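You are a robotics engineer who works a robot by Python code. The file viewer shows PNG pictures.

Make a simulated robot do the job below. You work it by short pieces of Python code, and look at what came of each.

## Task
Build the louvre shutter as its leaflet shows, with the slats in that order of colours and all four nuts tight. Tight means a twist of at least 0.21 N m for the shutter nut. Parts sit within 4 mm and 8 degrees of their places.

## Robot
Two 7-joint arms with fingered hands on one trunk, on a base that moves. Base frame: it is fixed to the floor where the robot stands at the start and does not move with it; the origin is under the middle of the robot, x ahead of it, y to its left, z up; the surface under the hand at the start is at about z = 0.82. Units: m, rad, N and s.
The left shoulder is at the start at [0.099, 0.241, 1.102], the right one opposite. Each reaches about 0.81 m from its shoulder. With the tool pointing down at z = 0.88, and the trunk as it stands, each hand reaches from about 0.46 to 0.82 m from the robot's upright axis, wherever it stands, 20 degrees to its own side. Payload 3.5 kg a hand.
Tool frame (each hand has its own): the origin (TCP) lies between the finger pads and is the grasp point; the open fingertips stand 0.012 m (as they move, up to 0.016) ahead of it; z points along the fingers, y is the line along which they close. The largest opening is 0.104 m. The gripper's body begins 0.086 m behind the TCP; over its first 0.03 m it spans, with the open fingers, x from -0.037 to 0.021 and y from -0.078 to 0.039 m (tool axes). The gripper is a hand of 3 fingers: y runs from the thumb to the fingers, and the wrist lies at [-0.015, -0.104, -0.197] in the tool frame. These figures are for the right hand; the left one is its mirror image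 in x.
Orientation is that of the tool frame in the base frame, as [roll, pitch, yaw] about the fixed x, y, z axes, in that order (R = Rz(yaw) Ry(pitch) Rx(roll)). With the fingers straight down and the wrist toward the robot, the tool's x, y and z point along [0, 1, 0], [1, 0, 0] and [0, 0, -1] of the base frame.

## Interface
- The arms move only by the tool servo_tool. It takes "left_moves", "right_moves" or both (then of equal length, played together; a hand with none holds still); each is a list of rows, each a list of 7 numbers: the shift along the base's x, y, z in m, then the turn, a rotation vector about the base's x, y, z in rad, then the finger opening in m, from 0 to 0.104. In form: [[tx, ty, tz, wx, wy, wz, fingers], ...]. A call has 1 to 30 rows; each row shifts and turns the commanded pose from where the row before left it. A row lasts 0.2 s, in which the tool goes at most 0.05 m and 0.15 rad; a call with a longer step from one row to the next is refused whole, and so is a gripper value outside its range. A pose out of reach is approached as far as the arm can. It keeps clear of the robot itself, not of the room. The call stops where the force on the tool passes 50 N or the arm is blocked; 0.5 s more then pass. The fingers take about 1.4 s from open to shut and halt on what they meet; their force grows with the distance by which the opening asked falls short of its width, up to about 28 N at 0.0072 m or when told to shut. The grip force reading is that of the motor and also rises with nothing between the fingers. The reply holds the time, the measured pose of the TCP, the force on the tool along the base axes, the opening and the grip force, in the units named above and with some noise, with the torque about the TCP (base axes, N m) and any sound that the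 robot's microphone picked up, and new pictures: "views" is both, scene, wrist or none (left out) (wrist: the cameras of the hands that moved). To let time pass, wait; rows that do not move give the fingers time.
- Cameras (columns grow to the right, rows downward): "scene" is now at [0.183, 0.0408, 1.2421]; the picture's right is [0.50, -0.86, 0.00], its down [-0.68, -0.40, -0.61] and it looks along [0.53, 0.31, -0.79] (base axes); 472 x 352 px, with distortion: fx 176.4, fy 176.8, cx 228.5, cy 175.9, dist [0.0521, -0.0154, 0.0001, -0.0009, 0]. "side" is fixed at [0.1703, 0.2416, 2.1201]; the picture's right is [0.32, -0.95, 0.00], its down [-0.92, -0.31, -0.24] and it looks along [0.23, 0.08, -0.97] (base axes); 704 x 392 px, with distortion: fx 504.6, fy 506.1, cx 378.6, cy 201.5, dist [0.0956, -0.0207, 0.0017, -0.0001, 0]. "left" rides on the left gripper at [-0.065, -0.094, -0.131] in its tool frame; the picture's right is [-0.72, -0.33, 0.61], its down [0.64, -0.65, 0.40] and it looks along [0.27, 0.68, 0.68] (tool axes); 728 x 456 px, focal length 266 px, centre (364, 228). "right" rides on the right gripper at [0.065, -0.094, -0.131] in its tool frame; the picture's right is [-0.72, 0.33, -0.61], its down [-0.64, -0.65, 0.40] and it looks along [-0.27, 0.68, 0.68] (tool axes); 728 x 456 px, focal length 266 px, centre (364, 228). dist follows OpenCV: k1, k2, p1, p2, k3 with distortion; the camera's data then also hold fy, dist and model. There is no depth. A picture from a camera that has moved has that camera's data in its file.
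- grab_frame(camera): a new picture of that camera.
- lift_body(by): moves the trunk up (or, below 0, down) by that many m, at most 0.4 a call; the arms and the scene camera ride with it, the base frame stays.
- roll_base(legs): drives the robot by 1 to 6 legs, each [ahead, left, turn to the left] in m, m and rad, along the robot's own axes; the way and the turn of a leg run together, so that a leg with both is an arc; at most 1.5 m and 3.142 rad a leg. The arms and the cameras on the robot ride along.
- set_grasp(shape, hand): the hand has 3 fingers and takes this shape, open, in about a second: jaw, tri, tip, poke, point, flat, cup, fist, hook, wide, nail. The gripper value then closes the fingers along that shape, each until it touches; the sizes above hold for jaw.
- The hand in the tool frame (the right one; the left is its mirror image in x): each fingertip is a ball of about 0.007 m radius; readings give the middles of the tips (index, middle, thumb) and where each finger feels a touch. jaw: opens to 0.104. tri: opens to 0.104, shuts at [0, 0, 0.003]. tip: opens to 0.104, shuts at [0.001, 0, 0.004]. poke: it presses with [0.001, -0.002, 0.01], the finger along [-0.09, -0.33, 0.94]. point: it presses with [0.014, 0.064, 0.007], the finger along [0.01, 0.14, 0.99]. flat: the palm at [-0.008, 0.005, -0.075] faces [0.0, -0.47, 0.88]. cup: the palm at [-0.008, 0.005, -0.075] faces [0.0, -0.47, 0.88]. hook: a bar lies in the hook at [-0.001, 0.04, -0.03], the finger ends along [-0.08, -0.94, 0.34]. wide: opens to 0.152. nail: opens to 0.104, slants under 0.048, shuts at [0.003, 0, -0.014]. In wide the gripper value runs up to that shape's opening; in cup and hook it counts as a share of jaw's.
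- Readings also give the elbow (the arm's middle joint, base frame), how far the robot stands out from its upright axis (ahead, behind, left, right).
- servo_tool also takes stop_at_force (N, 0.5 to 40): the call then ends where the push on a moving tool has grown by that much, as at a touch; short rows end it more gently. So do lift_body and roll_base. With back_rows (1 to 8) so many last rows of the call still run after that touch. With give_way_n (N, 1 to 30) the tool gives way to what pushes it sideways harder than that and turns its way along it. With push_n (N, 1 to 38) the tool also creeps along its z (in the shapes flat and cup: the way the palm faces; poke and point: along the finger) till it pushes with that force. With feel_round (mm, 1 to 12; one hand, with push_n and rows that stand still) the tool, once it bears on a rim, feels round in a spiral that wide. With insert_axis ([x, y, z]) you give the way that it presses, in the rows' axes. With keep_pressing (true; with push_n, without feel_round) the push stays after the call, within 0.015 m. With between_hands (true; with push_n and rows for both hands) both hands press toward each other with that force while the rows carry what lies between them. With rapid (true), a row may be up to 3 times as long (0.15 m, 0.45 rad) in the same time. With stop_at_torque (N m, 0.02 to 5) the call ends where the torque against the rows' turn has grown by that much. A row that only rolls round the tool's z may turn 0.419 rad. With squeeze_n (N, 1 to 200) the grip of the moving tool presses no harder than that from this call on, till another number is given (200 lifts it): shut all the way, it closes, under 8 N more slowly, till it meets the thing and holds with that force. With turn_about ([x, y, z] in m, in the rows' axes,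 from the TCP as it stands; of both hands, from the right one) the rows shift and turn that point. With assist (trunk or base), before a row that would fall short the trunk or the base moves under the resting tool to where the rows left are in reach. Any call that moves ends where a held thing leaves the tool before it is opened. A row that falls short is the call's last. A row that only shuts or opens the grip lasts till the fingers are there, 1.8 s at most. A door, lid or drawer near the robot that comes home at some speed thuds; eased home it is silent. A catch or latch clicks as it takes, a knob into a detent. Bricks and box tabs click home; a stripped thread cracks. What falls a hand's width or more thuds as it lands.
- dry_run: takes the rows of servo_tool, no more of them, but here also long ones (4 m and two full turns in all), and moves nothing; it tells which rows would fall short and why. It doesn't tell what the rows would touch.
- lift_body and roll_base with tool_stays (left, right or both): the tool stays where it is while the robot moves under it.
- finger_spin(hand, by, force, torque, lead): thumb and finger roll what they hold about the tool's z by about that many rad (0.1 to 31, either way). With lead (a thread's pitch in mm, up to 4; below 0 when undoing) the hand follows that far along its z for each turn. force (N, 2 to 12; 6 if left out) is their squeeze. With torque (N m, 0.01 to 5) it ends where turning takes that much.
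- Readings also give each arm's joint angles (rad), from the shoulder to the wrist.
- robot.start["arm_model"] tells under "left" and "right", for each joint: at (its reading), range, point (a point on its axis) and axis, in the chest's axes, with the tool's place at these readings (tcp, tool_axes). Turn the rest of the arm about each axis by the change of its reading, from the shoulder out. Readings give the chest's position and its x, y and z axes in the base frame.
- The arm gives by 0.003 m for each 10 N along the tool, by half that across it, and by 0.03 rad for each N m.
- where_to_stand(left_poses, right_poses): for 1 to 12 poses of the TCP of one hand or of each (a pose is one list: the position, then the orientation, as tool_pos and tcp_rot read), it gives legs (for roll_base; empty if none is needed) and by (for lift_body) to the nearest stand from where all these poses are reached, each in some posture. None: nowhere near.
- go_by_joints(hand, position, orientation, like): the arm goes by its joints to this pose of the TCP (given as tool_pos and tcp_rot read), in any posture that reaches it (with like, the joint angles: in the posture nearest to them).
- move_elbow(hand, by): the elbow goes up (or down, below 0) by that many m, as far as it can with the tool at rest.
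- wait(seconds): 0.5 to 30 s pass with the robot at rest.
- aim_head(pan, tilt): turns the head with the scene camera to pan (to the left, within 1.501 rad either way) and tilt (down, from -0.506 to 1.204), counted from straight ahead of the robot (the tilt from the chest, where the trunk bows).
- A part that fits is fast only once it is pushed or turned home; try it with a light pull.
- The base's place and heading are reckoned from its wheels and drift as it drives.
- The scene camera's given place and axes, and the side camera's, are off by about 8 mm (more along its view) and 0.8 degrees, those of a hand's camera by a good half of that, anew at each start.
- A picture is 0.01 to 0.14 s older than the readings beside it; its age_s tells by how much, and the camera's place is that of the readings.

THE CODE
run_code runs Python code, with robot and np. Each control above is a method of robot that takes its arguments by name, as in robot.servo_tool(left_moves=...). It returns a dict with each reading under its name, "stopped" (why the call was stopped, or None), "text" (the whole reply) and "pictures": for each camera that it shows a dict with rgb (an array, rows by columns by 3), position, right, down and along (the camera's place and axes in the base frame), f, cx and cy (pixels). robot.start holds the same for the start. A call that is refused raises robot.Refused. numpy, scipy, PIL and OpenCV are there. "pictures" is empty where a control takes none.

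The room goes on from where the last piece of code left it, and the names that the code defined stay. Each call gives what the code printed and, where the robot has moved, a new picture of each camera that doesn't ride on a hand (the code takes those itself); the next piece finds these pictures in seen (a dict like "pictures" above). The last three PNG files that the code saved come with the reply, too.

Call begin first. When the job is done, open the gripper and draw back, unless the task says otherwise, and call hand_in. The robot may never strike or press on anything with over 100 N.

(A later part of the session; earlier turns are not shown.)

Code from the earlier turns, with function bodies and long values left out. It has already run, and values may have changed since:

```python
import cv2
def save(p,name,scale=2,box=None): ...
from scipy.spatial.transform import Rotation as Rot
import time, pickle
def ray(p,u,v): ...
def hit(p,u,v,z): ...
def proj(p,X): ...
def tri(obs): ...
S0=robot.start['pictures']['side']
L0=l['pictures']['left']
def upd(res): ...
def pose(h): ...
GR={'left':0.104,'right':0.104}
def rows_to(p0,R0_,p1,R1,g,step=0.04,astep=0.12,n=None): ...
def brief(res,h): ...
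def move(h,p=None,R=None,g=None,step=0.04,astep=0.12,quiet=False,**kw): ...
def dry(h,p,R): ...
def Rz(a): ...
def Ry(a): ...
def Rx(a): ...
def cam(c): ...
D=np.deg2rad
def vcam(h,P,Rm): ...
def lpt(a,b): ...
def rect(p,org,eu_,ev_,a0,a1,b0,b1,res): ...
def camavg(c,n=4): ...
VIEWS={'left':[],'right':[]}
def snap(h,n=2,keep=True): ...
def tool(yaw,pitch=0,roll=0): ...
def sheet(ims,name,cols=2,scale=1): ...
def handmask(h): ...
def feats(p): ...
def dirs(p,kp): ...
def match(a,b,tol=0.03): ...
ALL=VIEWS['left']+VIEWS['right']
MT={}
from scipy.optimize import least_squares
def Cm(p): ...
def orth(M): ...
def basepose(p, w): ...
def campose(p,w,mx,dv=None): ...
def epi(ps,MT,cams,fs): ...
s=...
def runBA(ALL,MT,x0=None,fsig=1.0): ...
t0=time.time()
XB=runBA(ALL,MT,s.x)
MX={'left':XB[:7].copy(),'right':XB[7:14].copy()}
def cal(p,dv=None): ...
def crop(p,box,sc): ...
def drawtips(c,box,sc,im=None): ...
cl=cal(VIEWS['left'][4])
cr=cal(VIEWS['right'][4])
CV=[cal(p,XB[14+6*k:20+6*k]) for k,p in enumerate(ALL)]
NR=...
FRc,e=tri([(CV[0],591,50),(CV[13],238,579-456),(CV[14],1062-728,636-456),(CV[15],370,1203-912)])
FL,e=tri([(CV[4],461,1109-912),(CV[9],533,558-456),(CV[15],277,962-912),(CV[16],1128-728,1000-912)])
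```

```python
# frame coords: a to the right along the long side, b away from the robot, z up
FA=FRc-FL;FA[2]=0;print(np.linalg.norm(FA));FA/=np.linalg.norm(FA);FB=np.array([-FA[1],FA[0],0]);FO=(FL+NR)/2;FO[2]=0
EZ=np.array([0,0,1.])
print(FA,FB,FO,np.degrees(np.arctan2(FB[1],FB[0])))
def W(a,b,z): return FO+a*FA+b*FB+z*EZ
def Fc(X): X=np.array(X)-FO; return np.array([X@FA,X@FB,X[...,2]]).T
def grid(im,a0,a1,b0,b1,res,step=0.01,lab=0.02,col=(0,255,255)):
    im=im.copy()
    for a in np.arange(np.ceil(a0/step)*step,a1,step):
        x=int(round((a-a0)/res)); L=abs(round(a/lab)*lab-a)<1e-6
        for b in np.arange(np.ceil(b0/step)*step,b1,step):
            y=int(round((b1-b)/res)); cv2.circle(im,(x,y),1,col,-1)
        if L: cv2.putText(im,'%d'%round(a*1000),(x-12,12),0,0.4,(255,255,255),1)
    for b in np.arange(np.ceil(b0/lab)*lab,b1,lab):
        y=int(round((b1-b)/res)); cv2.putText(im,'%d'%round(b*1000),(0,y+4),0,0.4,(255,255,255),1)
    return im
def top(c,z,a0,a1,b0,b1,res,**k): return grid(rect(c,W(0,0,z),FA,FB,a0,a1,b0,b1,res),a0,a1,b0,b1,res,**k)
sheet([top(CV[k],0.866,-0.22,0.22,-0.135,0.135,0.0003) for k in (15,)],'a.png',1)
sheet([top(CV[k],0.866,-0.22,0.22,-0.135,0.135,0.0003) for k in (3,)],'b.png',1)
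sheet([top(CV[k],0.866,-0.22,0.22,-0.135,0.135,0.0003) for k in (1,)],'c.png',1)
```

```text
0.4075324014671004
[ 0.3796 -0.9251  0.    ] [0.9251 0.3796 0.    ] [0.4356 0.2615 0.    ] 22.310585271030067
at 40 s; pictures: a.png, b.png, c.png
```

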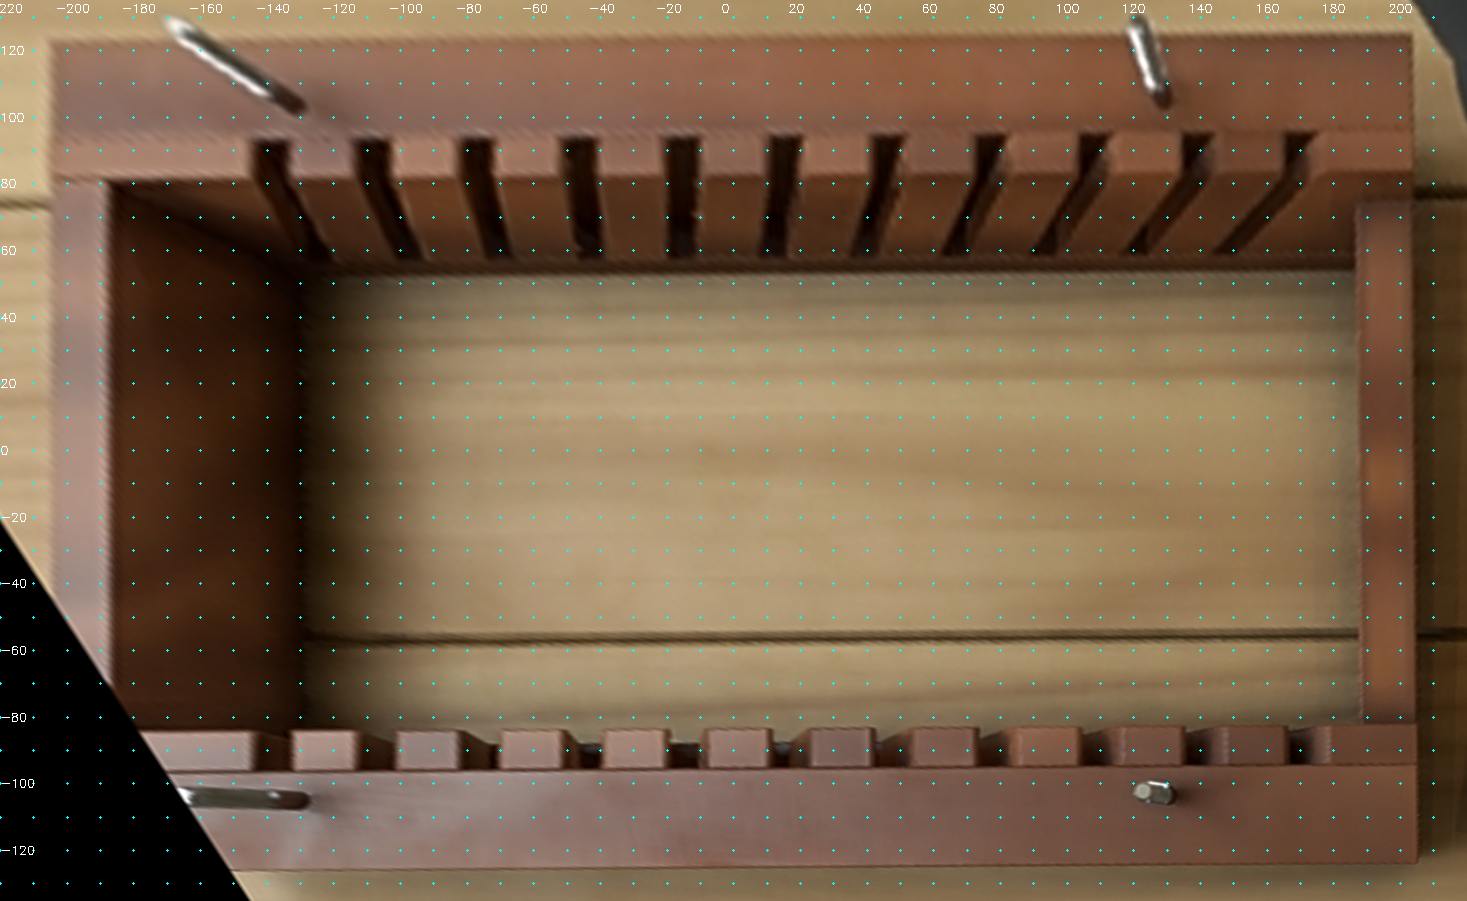

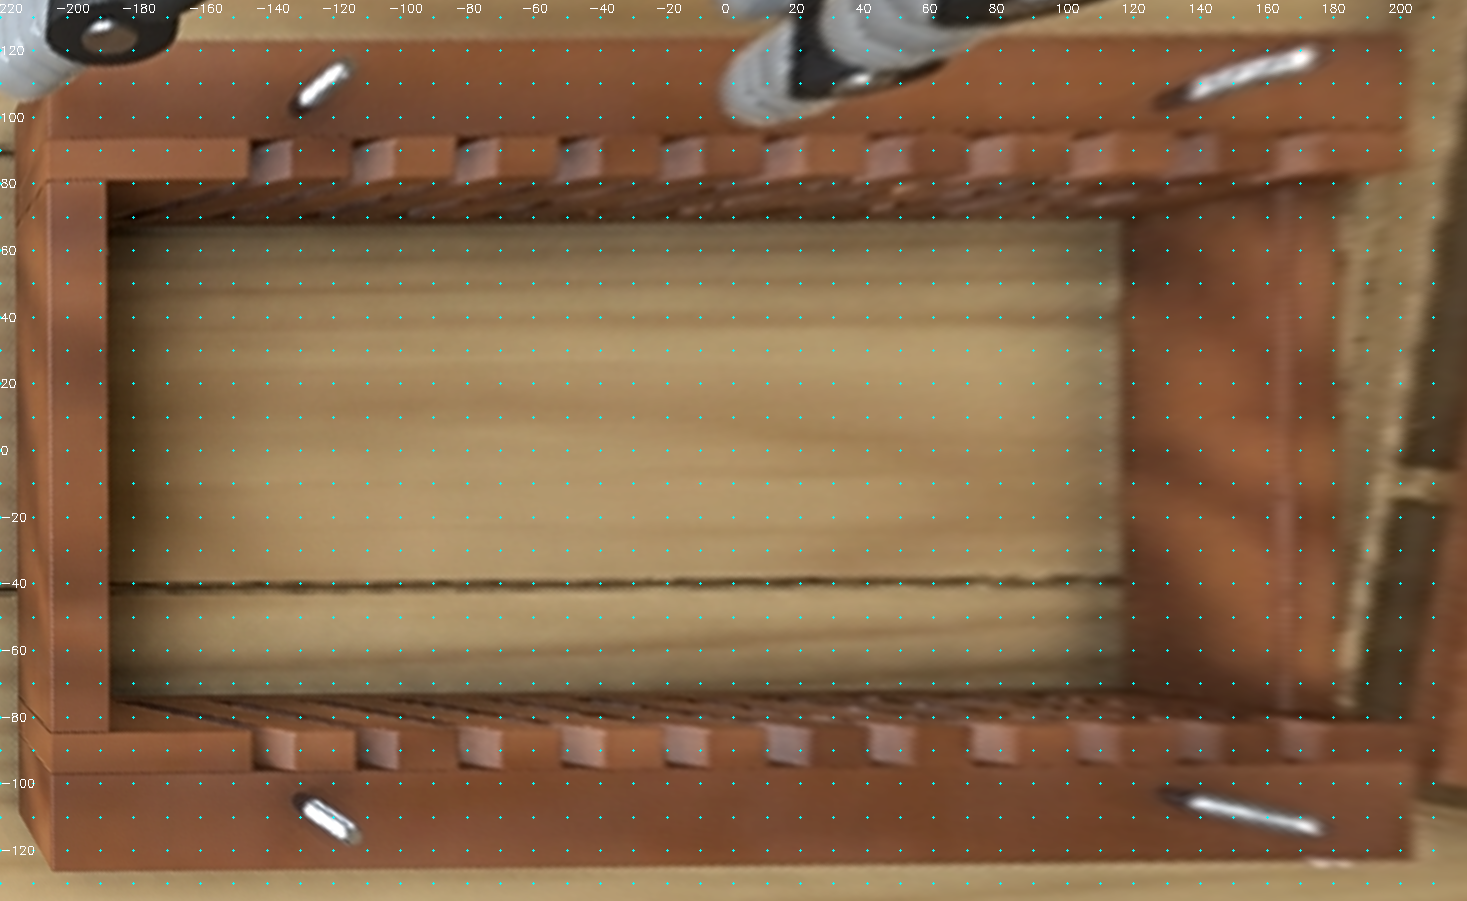

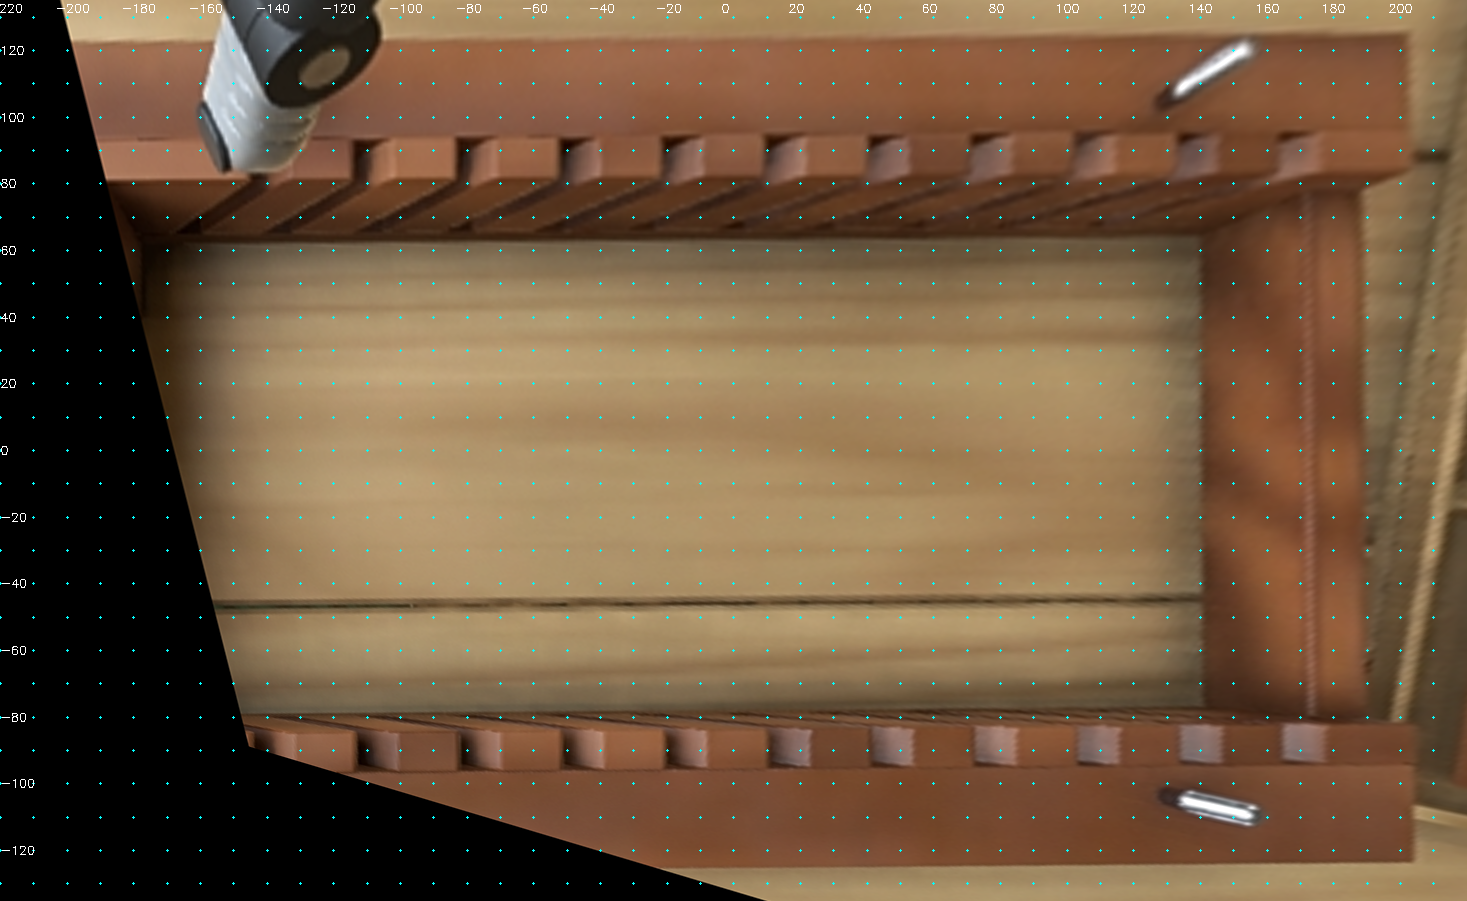

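```python
FO=W(-0.0005,-0.0003,0); FA=Rz(D(0.3))@FA; FB=np.array([-FA[1],FA[0],0])
def side(c,b,a0,a1,z0,z1,res,**k): return grid(rect(c,W(0,b,0),FA,EZ,a0,a1,z0,z1,res),a0,a1,z0,z1,res,**k)
sheet([side(CV[k],0.0825,-0.2,0.2,0.81,0.9,0.00025) for k in (15,16,14)],'a.png',1)
# slat tray
SB=np.array([np.cos(D(37)),np.sin(D(37)),0]);SA=np.array([SB[1],-SB[0],0]);SO=np.array([0.29,0.77,0])
def topS(c,z,a0,a1,b0,b1,res,**k): return grid(rect(c,SO+z*EZ,SA,SB,a0,a1,b0,b1,res),a0,a1,b0,b1,res,**k)
print(tri([(CV[7],652,230),(CV[8],1268-728,149),(CV[5],1366-728,1227-912),(CV[9],480,737-456)]))
print(tri([(CV[7],425,375),(CV[8],1123-728,287),(CV[6],447,1800-1368)]))
sheet([topS(CV[k],0.868,-0.13,0.13,-0.22,0.22,0.0005) for k in (6,7,8)],'b.png',3)
```

```text
(array([0.3332, 0.6336, 0.8654]), [array([1.1, 1.7]), array([ 0.7, -0.3]), array([0.7, 1.2]), array([-1.9, -1.3])])
(array([0.2429, 0.8505, 0.7686]), [array([ -9.7, -25.9]), array([-1.3,  7.5]), array([16.2, 24.8])])
at 40 s; pictures: a.png, b.png
```

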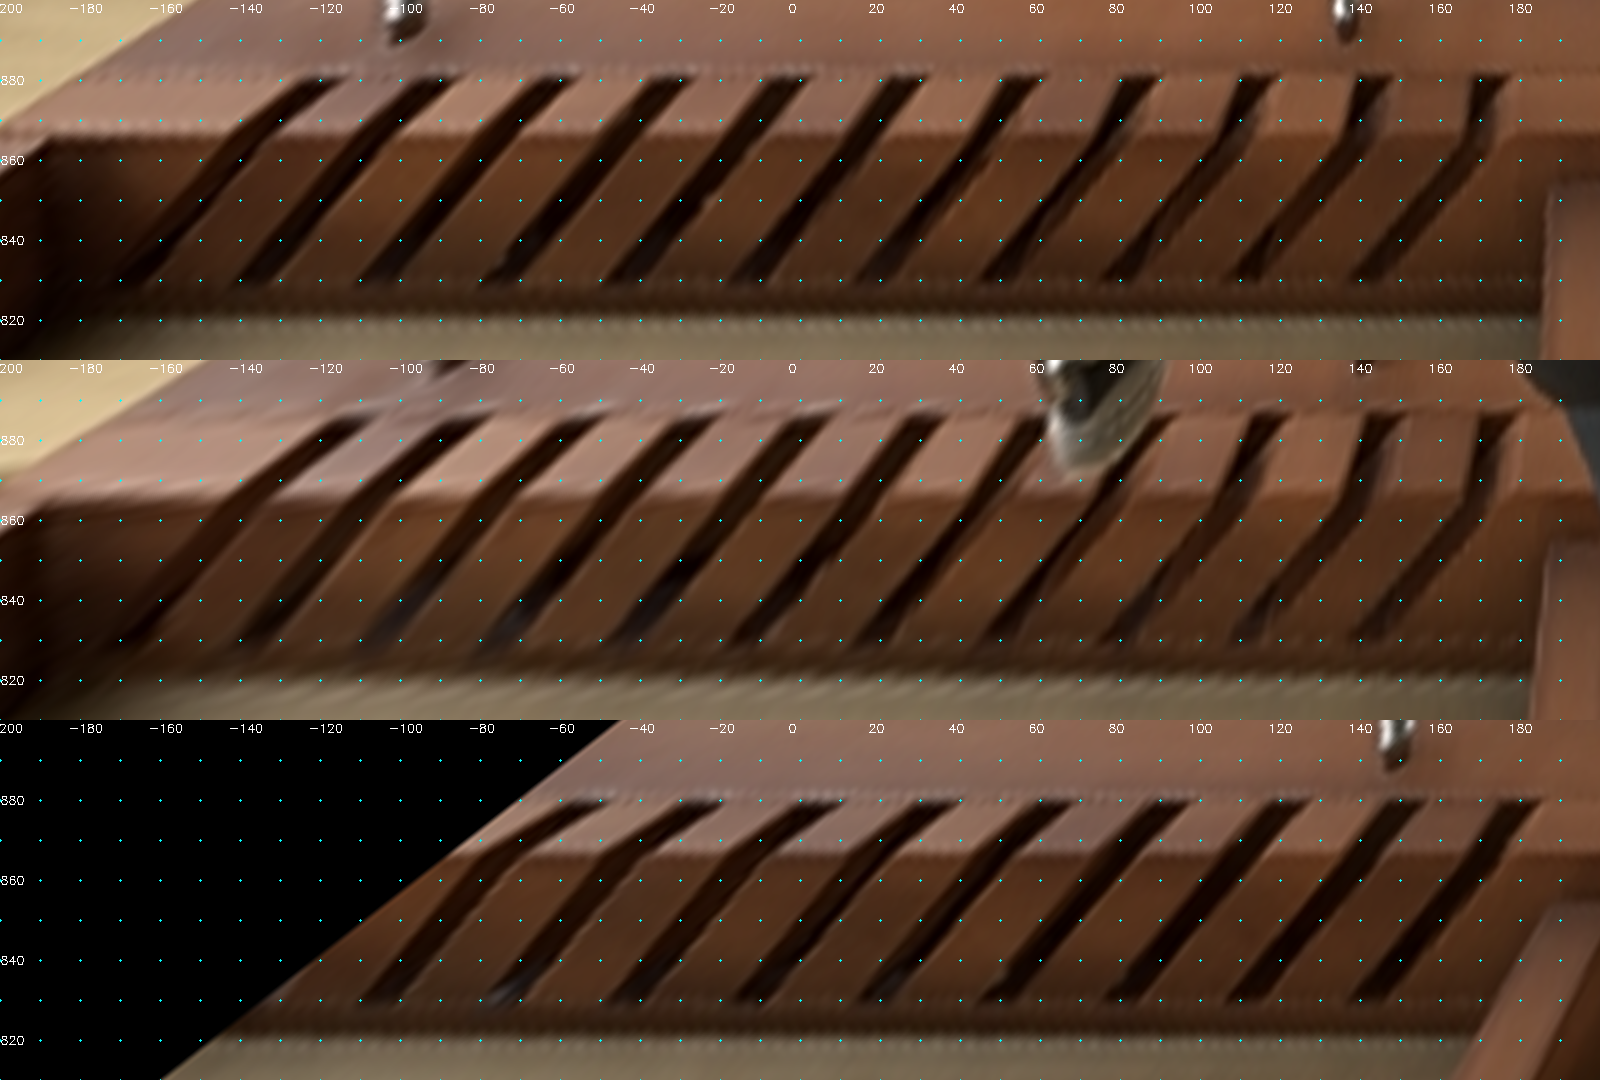

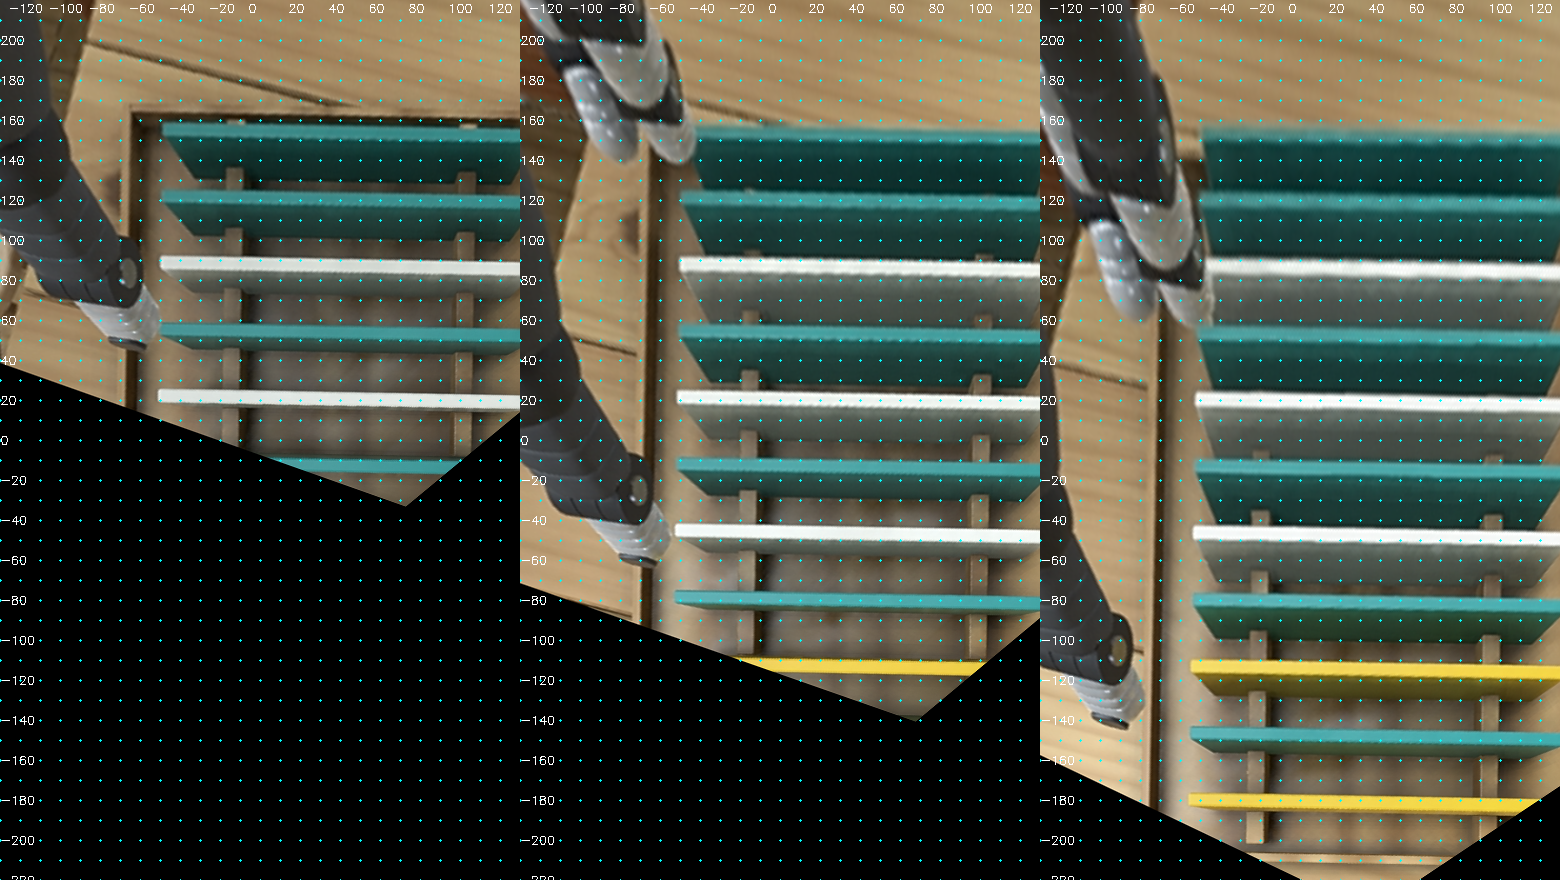

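```python
SO=SO+0.042*SA-0.013*SB; SB=np.array([np.cos(D(36)),np.sin(D(36)),0]);SA=np.array([SB[1],-SB[0],0])
sheet([topS(CV[k],0.867,-0.11,0.11,-0.19,0.19,0.0004) for k in (6,7,8)],'b.png',3)
sheet([topS(CV[k],0.867,-0.11,0.11,-0.19,0.19,0.0004) for k in (5,9,4)],'c.png',3)
def sideS(c,b,a0,a1,z0,z1,res,**k): return grid(rect(c,SO+b*SB,SA,EZ,a0,a1,z0,z1,res),a0,a1,z0,z1,res,**k)
sheet([sideS(CV[k],b,-0.11,0.11,0.81,0.88,0.0002) for k,b in ((6,0.1645),(6,0.131),(7,0.0305),(8,-0.07))],'a.png',1)
```

```text
at 40 s; pictures: b.png, c.png, a.png
```

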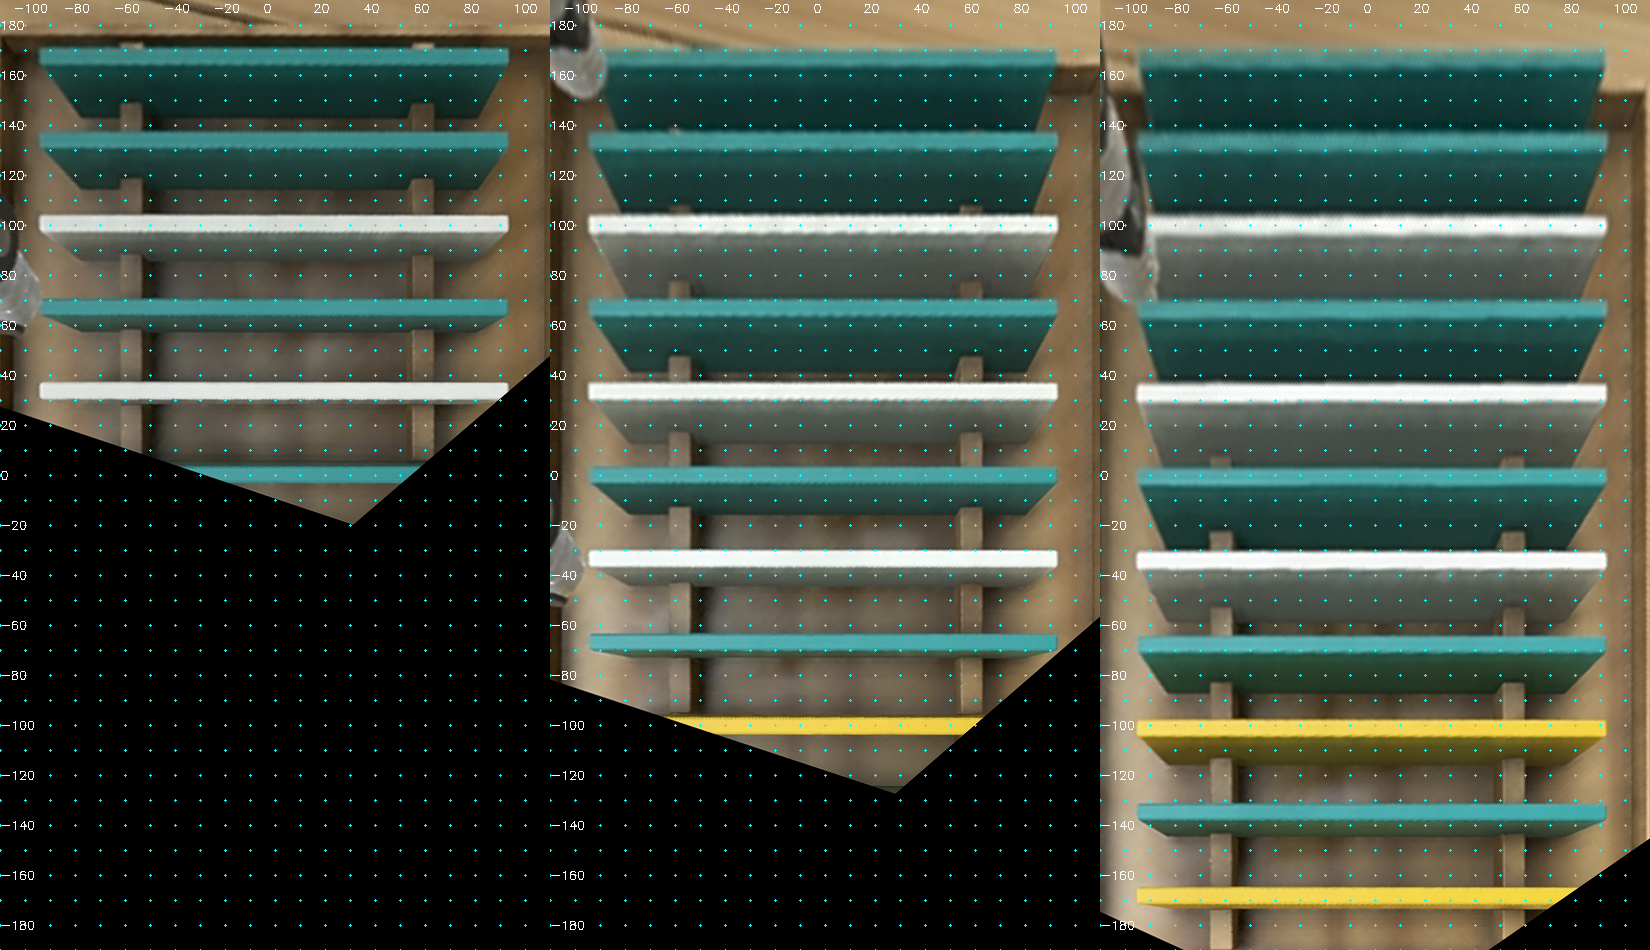

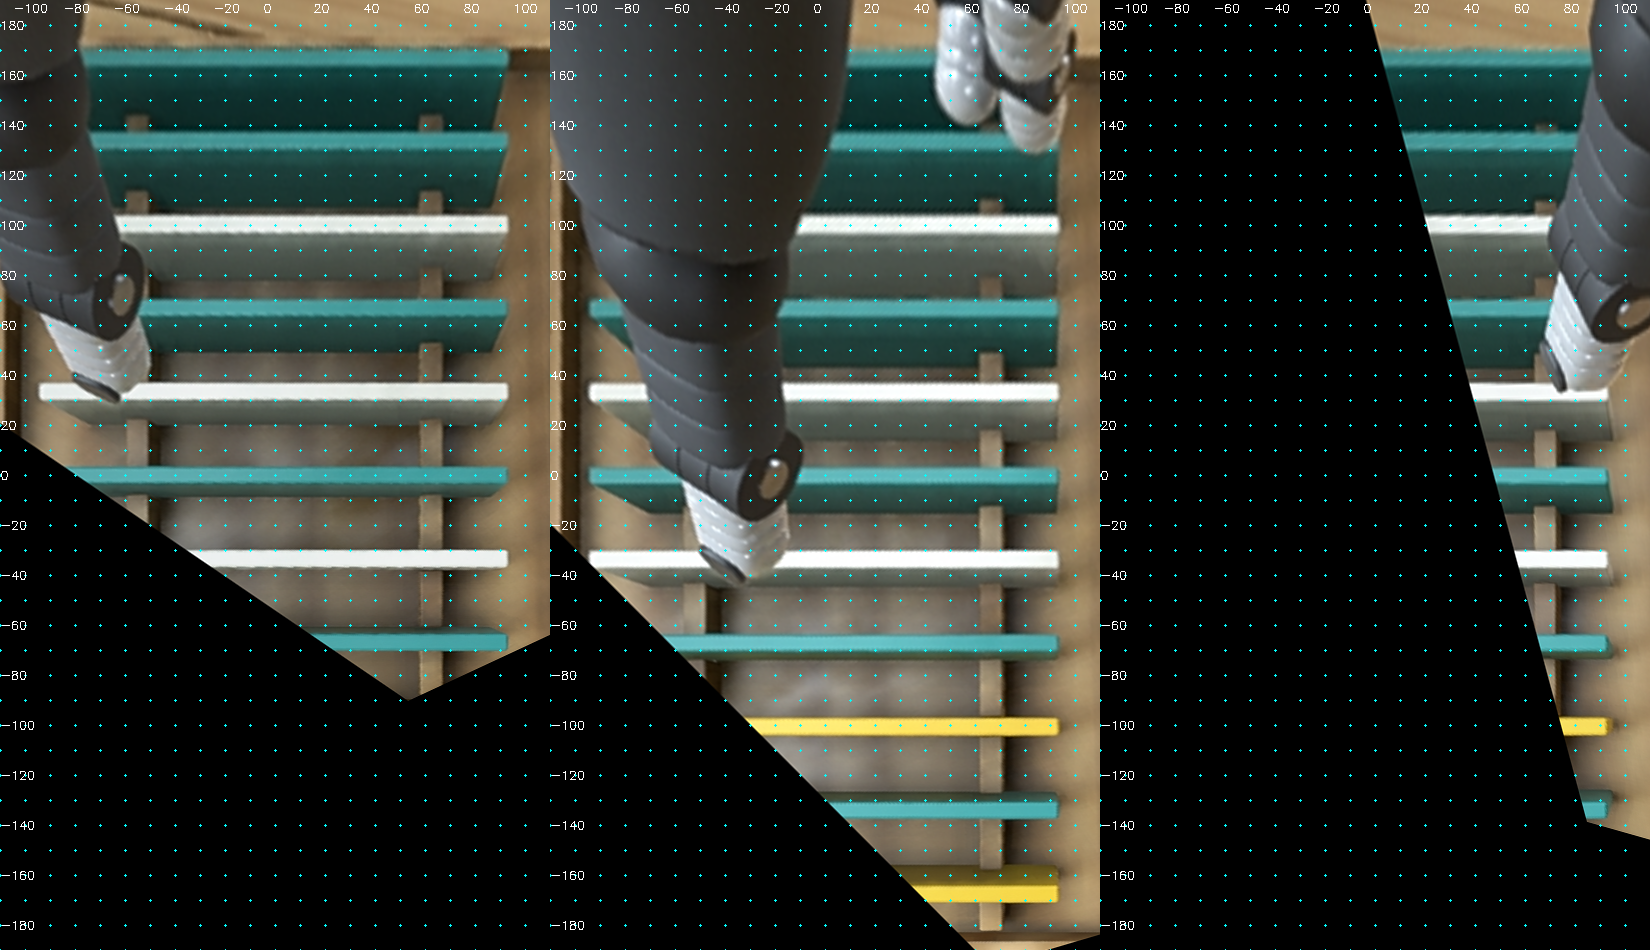

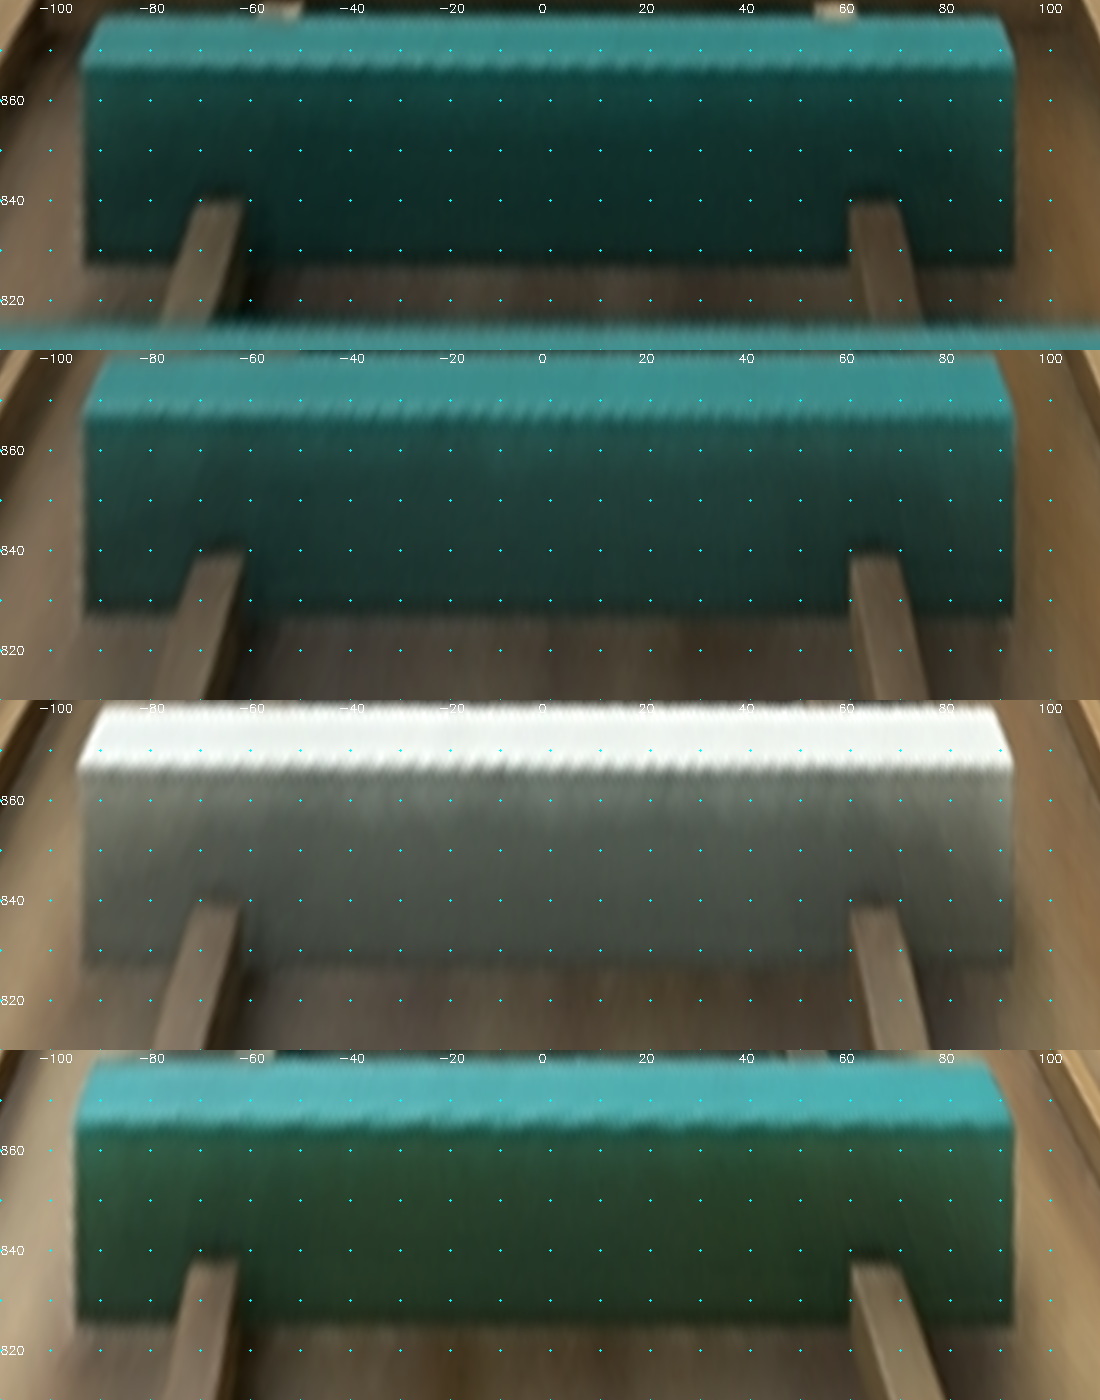

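```python
SO=SO-0.0007*SA
TILT=D(40)
SD=-(np.sin(TILT)*FA+np.cos(TILT)*EZ); SN=np.cos(TILT)*FA-np.sin(TILT)*EZ
RI=np.c_[np.cross(SN,SD),SN,SD]; print(RI)
RG=tool(36)
def slatP(k): return SO+(0.1675-0.0335*k)*SB   # k=0 far
def mouth(i): return W(-0.1385+0.031*i,0,0.866)
def drypath(h,poses,n=8):
    p0,R0_=pose(h); rows=[]
    for P,Rm in poses:
        rows+=rows_to(p0,R0_,P,Rm,GR[h],n=n); p0,R0_=np.array(P),Rm
    t=robot.dry_run(**{h+'_moves':rows})['text']; print(t.split('\n')[0]); return 'every row' in t
for k in (0,1,5,10):
    drypath('left',[(slatP(k)+0.93*EZ,RG),(slatP(k)+0.858*EZ,RG)])
for i in (0,3,6,10):
    drypath('left',[(mouth(i)+0.1*EZ,RI),(mouth(i)-0.05*SD,RI),(mouth(i)+0.015*SD,RI)],10)
```

```text
[[ 0.9231  0.2945 -0.2471]
 [ 0.3845 -0.7072  0.5934]
 [ 0.     -0.6428 -0.766 ]]
left hand would fall short: row 8 (row 8: the arm is stretched; short by 0.013 m and 0.035 rad; the last pose is in reach with the trunk moved by -0.05 m; with assist the robot looks for a place from which the rows are in reach)
every row is in reach
every row is in reach
left hand would fall short: row 11, 12, 13, 14, 15, 16 (row 11: joint 1, 2 at its end (1 is at the shoulder); short by 0.004 m and 0.0 rad; another posture of the arm reaches the last pose; with assist the robot looks for a place from which the rows are in reach)
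every row is in reach
every row is in reach
every row is in reach
every row is in reach
at 40 s; pictures: scene, side
```

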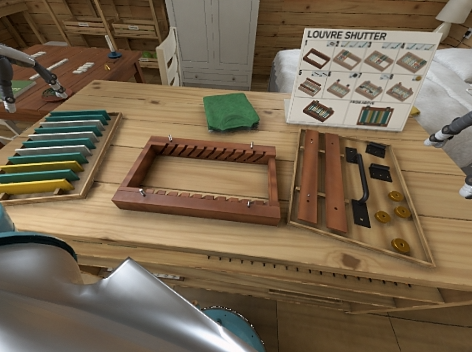

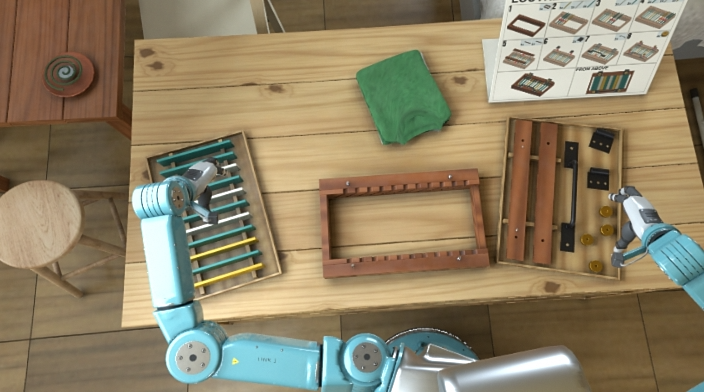

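```python
res=upd(robot.lift_body(by=-0.06,stop_at_force=10)); print(res['text'])
CMD={h:pose(h) for h in('left','right')}
LOG=[]
def go(h,P=None,Rm=None,g=None,step=0.04,astep=0.12,quiet=False,n=None,hold=0,**kw):
    p0,R0_=CMD[h]
    P=p0 if P is None else np.array(P,float); Rm=R0_ if Rm is None else Rm
    if g is not None: GR[h]=g
    rows=rows_to(p0,R0_,P,Rm,GR[h],step,astep,n)+[[0.]*6+[float(GR[h])]]*hold
    for i in range(0,len(rows),30):
        res=upd(robot.servo_tool(**{h+'_moves':rows[i:i+30]},**kw))
        if res['stopped']: break
    Pm,Rmm=pose(h)
    if res['stopped']: CMD[h]=(Pm,Rmm)
    else: CMD[h]=(P,Rm)
    e=Pm-P; er=Rot.from_matrix(Rmm@Rm.T).as_rotvec(); LOG.append((h,P,e,er))
    if not quiet or res['stopped']:
        print(h,'t',res['t'],'pos',Pm,'err mm',(e*1000).round(1),'mrad',(er*1000).round(0),'F',res.get(h+'_mean force',res[h+'_force']),'w',res[h+'_gripper_width'],'gf',res[h+'_finger_force'],'| stop:',res['stopped'],res.get('sound',''))
    return res
def okpath(h,poses,n=8):
    p0,R0_=CMD[h]; rows=[]
    for P,Rm in poses:
        rows+=rows_to(p0,R0_,P,Rm,GR[h],n=n); p0,R0_=np.array(P),Rm
    t=robot.dry_run(**{h+'_moves':rows})['text']
    if 'every row' not in t: print(t.split('\n')[0])
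    return 'every row' in t
for k in (0,1,5,10):
    print(k,okpath('left',[(slatP(k)+0.93*EZ,RG),(slatP(k)+0.858*EZ,RG)]))
for i in (0,3,6,10):
    print(i,okpath('left',[(mouth(i)+0.1*EZ,RI),(mouth(i)-0.05*SD,RI),(mouth(i)+0.015*SD,RI)],10))
```

```text
t: 44.6
left_tool_pos: [0.3302, 0.6787, 0.9412]
left_tcp_rot: [-2.967, 0.001, 1.747]
left_force: [0.2, 0.2, -0.9]
left_moment: [0.02, 0.01, -0.01]
left_gripper_width: 0.1037
left_finger_force: 0.0
left_shape: jaw
left_fingertips: [[-0.006, 0.058, 0.0034], [0.01, 0.0586, 0.004], [0.0002, -0.0595, 0.0017]]
left_joint angles: [1.361, 2.028, -0.976, 1.424, 1.93, -1.286, -0.356]
left_elbow: [0.033, 0.5226, 1.103]
right_tool_pos: [0.5517, -0.1818, 0.959]
right_tcp_rot: [-3.139, 0.002, 1.829]
right_force: [0.3, -0.3, -0.4]
right_moment: [-0.03, 0.01, -0.04]
right_gripper_width: 0.1035
right_finger_force: 0.1
right_shape: jaw
right_fingertips: [[0.0067, 0.0574, 0.0034], [-0.0111, 0.0593, 0.0033], [0.0002, -0.0589, 0.0026]]
right_joint angles: [1.609, 0.742, -0.799, 2.051, 1.126, -1.77, 0.782]
right_elbow: [0.3596, -0.4286, 0.9924]
trunk travel left (down, up): [-0.135, 0.619]
robot x, y, heading: [-0.0025, 0.0002, -0.002]
stands out: [0.63, 0.24, 0.736, 0.504]
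chest position: [0.106, 0.0008, 1.0411]
chest axes: [[0.9554, 0.0, -0.2954], [0.0, 1.0, 0.0], [0.2954, 0.0, 0.9554]]
head pan, tilt: [0.525, 0.911]
left hand would fall short: row 8 (row 8: the arm is stretched; short by 0.01 m and 0.035 rad; another posture of the arm reaches the last pose; with assist the robot looks for a place from which the rows are in reach)
0 False
1 True
5 True
10 True
0 True
3 True
6 True
10 True
at 45 s; pictures: scene, side
```

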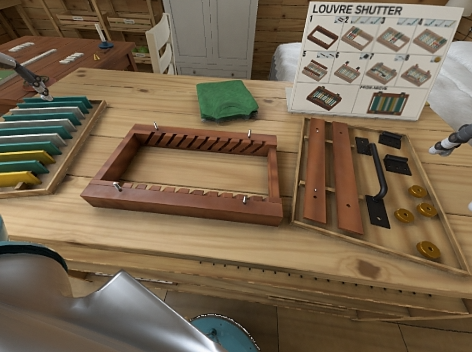

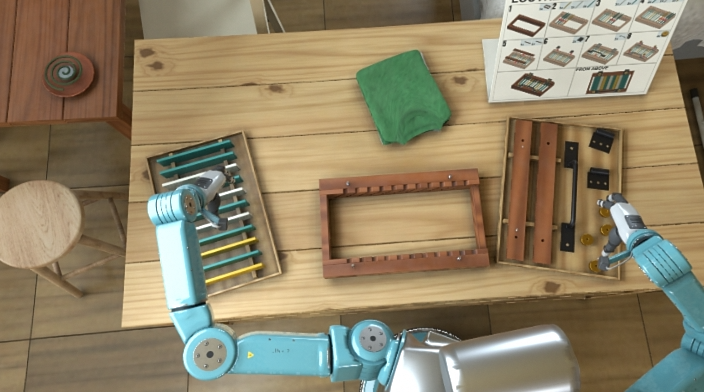

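```python
go('right',[0.55,-0.2,1.0],tool(15))
go('left',[0.36,0.62,0.99],tool(0),g=0.03)
n0=len(VIEWS['left'])
for P,Rm in ((mouth(0)-0.10*SD,RI),(mouth(0)-0.05*SD,RI),(mouth(3)-0.05*SD,RI),(mouth(6)-0.05*SD,RI),(mouth(9)-0.06*SD,RI),(W(0.0,0,0.95),tool(0,-30)),(W(-0.1,0,0.95),tool(20,20))):
    if not okpath('left',[(P,Rm)]): continue
    res=go('left',P,Rm); p=snap('left'); p['cmd']=CMD['left']
    Pb,Rb=basepose(p,0); print('   cam-based err',((Pb-P)*1000).round(1),(Rot.from_matrix(Rb@Rm.T).as_rotvec()*1000).round(0),res['left_joint angles'],res['left_elbow'])
sheet(VIEWS['left'][n0:],'l.png')
```

```text
right t 45.5 pos [ 0.5495 -0.1993  1.0001] err mm [-0.5  0.7  0.1] mrad [-1.  3. -4.] F [0.5, 0.1, 0.3] w 0.1035 gf 0.0 | stop: None 
left t 46.6 pos [0.3591 0.6211 0.991 ] err mm [-0.9  1.1  1. ] mrad [8. 5. 3.] F [0.7, 0.4, 0.0] w 0.0419 gf 0.1 | stop: None 
left t 49.7 pos [0.405  0.3331 0.9443] err mm [-1.6  2.7  1.7] mrad [ 3. -1. -3.] F [-0.4, -0.3, -1.0] w 0.0297 gf 0.1 | stop: None 
   cam-based err [0.1 2.8 2.3] [ 1. -2.  1.] [1.861, 1.108, -1.105, 2.089, 1.796, -2.021, -0.154] [0.2801, 0.4998, 1.0488]
left t 51.1 pos [0.3917 0.3614 0.9058] err mm [-2.5  1.4  1.5] mrad [-0. -1. -1.] F [-0.2, 1.0, 0.1] w 0.0297 gf 0.1 | stop: None 
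   cam-based err [-1.6 -0.1  0.9] [ 2. -1.  1.] [1.862, 1.269, -1.22, 2.171, 1.751, -1.901, -0.251] [0.2412, 0.5198, 1.0424]
left t 52.6 pos [0.4284 0.2754 0.9034] err mm [-1.6  1.2 -0.9] mrad [ 3. -1.  0.] F [0.5, 0.2, 1.1] w 0.0297 gf 0.0 | stop: None 
   cam-based err [-1.3  1.6  0.6] [-2. -2.  2.] [1.953, 0.96, -1.351, 2.073, 1.749, -1.85, -0.037] [0.3204, 0.4725, 1.0537]
left t 54.1 pos [0.4648 0.1907 0.9022] err mm [-0.9  2.4 -2.1] mrad [ 2. -0.  0.] F [0.3, 0.1, 1.2] w 0.0297 gf 0.1 | stop: None 
   cam-based err [-1.   1.2 -1.7] [ 1. -2.  0.] [1.988, 0.654, -1.436, 1.869, 1.724, -1.792, 0.059] [0.3777, 0.3978, 1.0676]
left t 55.6 pos [0.5039 0.0979 0.9115] err mm [-0.1  1.4 -0.5] mrad [ 2. -0.  0.] F [-0.3, -0.3, 0.5] w 0.0297 gf 0.1 | stop: None 
   cam-based err [ 0.4  1.6 -0.4] [-0. -2.  1.] [2.018, 0.325, -1.459, 1.536, 1.707, -1.787, 0.056] [0.4144, 0.3082, 1.0806]
left hand would fall short: row 6, 7, 8 (row 6: joint 4 at its end (1 is at the shoulder); short by 0.022 m and 0.192 rad; the last pose is in reach with the trunk moved by 0.2 m; with assist the robot looks for a place from which the rows are in reach)
left t 59.3 pos [0.396  0.3545 0.9509] err mm [-0.7  0.4  0.9] mrad [ 0.  2. -1.] F [-0.1, -0.4, 0.2] w 0.0297 gf 0.0 | stop: None 
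   cam-based err [-1.3  0.4 -0.5] [ 4.  2. -1.] [2.114, 1.468, -1.285, 2.276, 1.663, -1.84, 1.14] [0.1801, 0.5386, 1.0584]
at 60 s; pictures: scene, side, l.png
```

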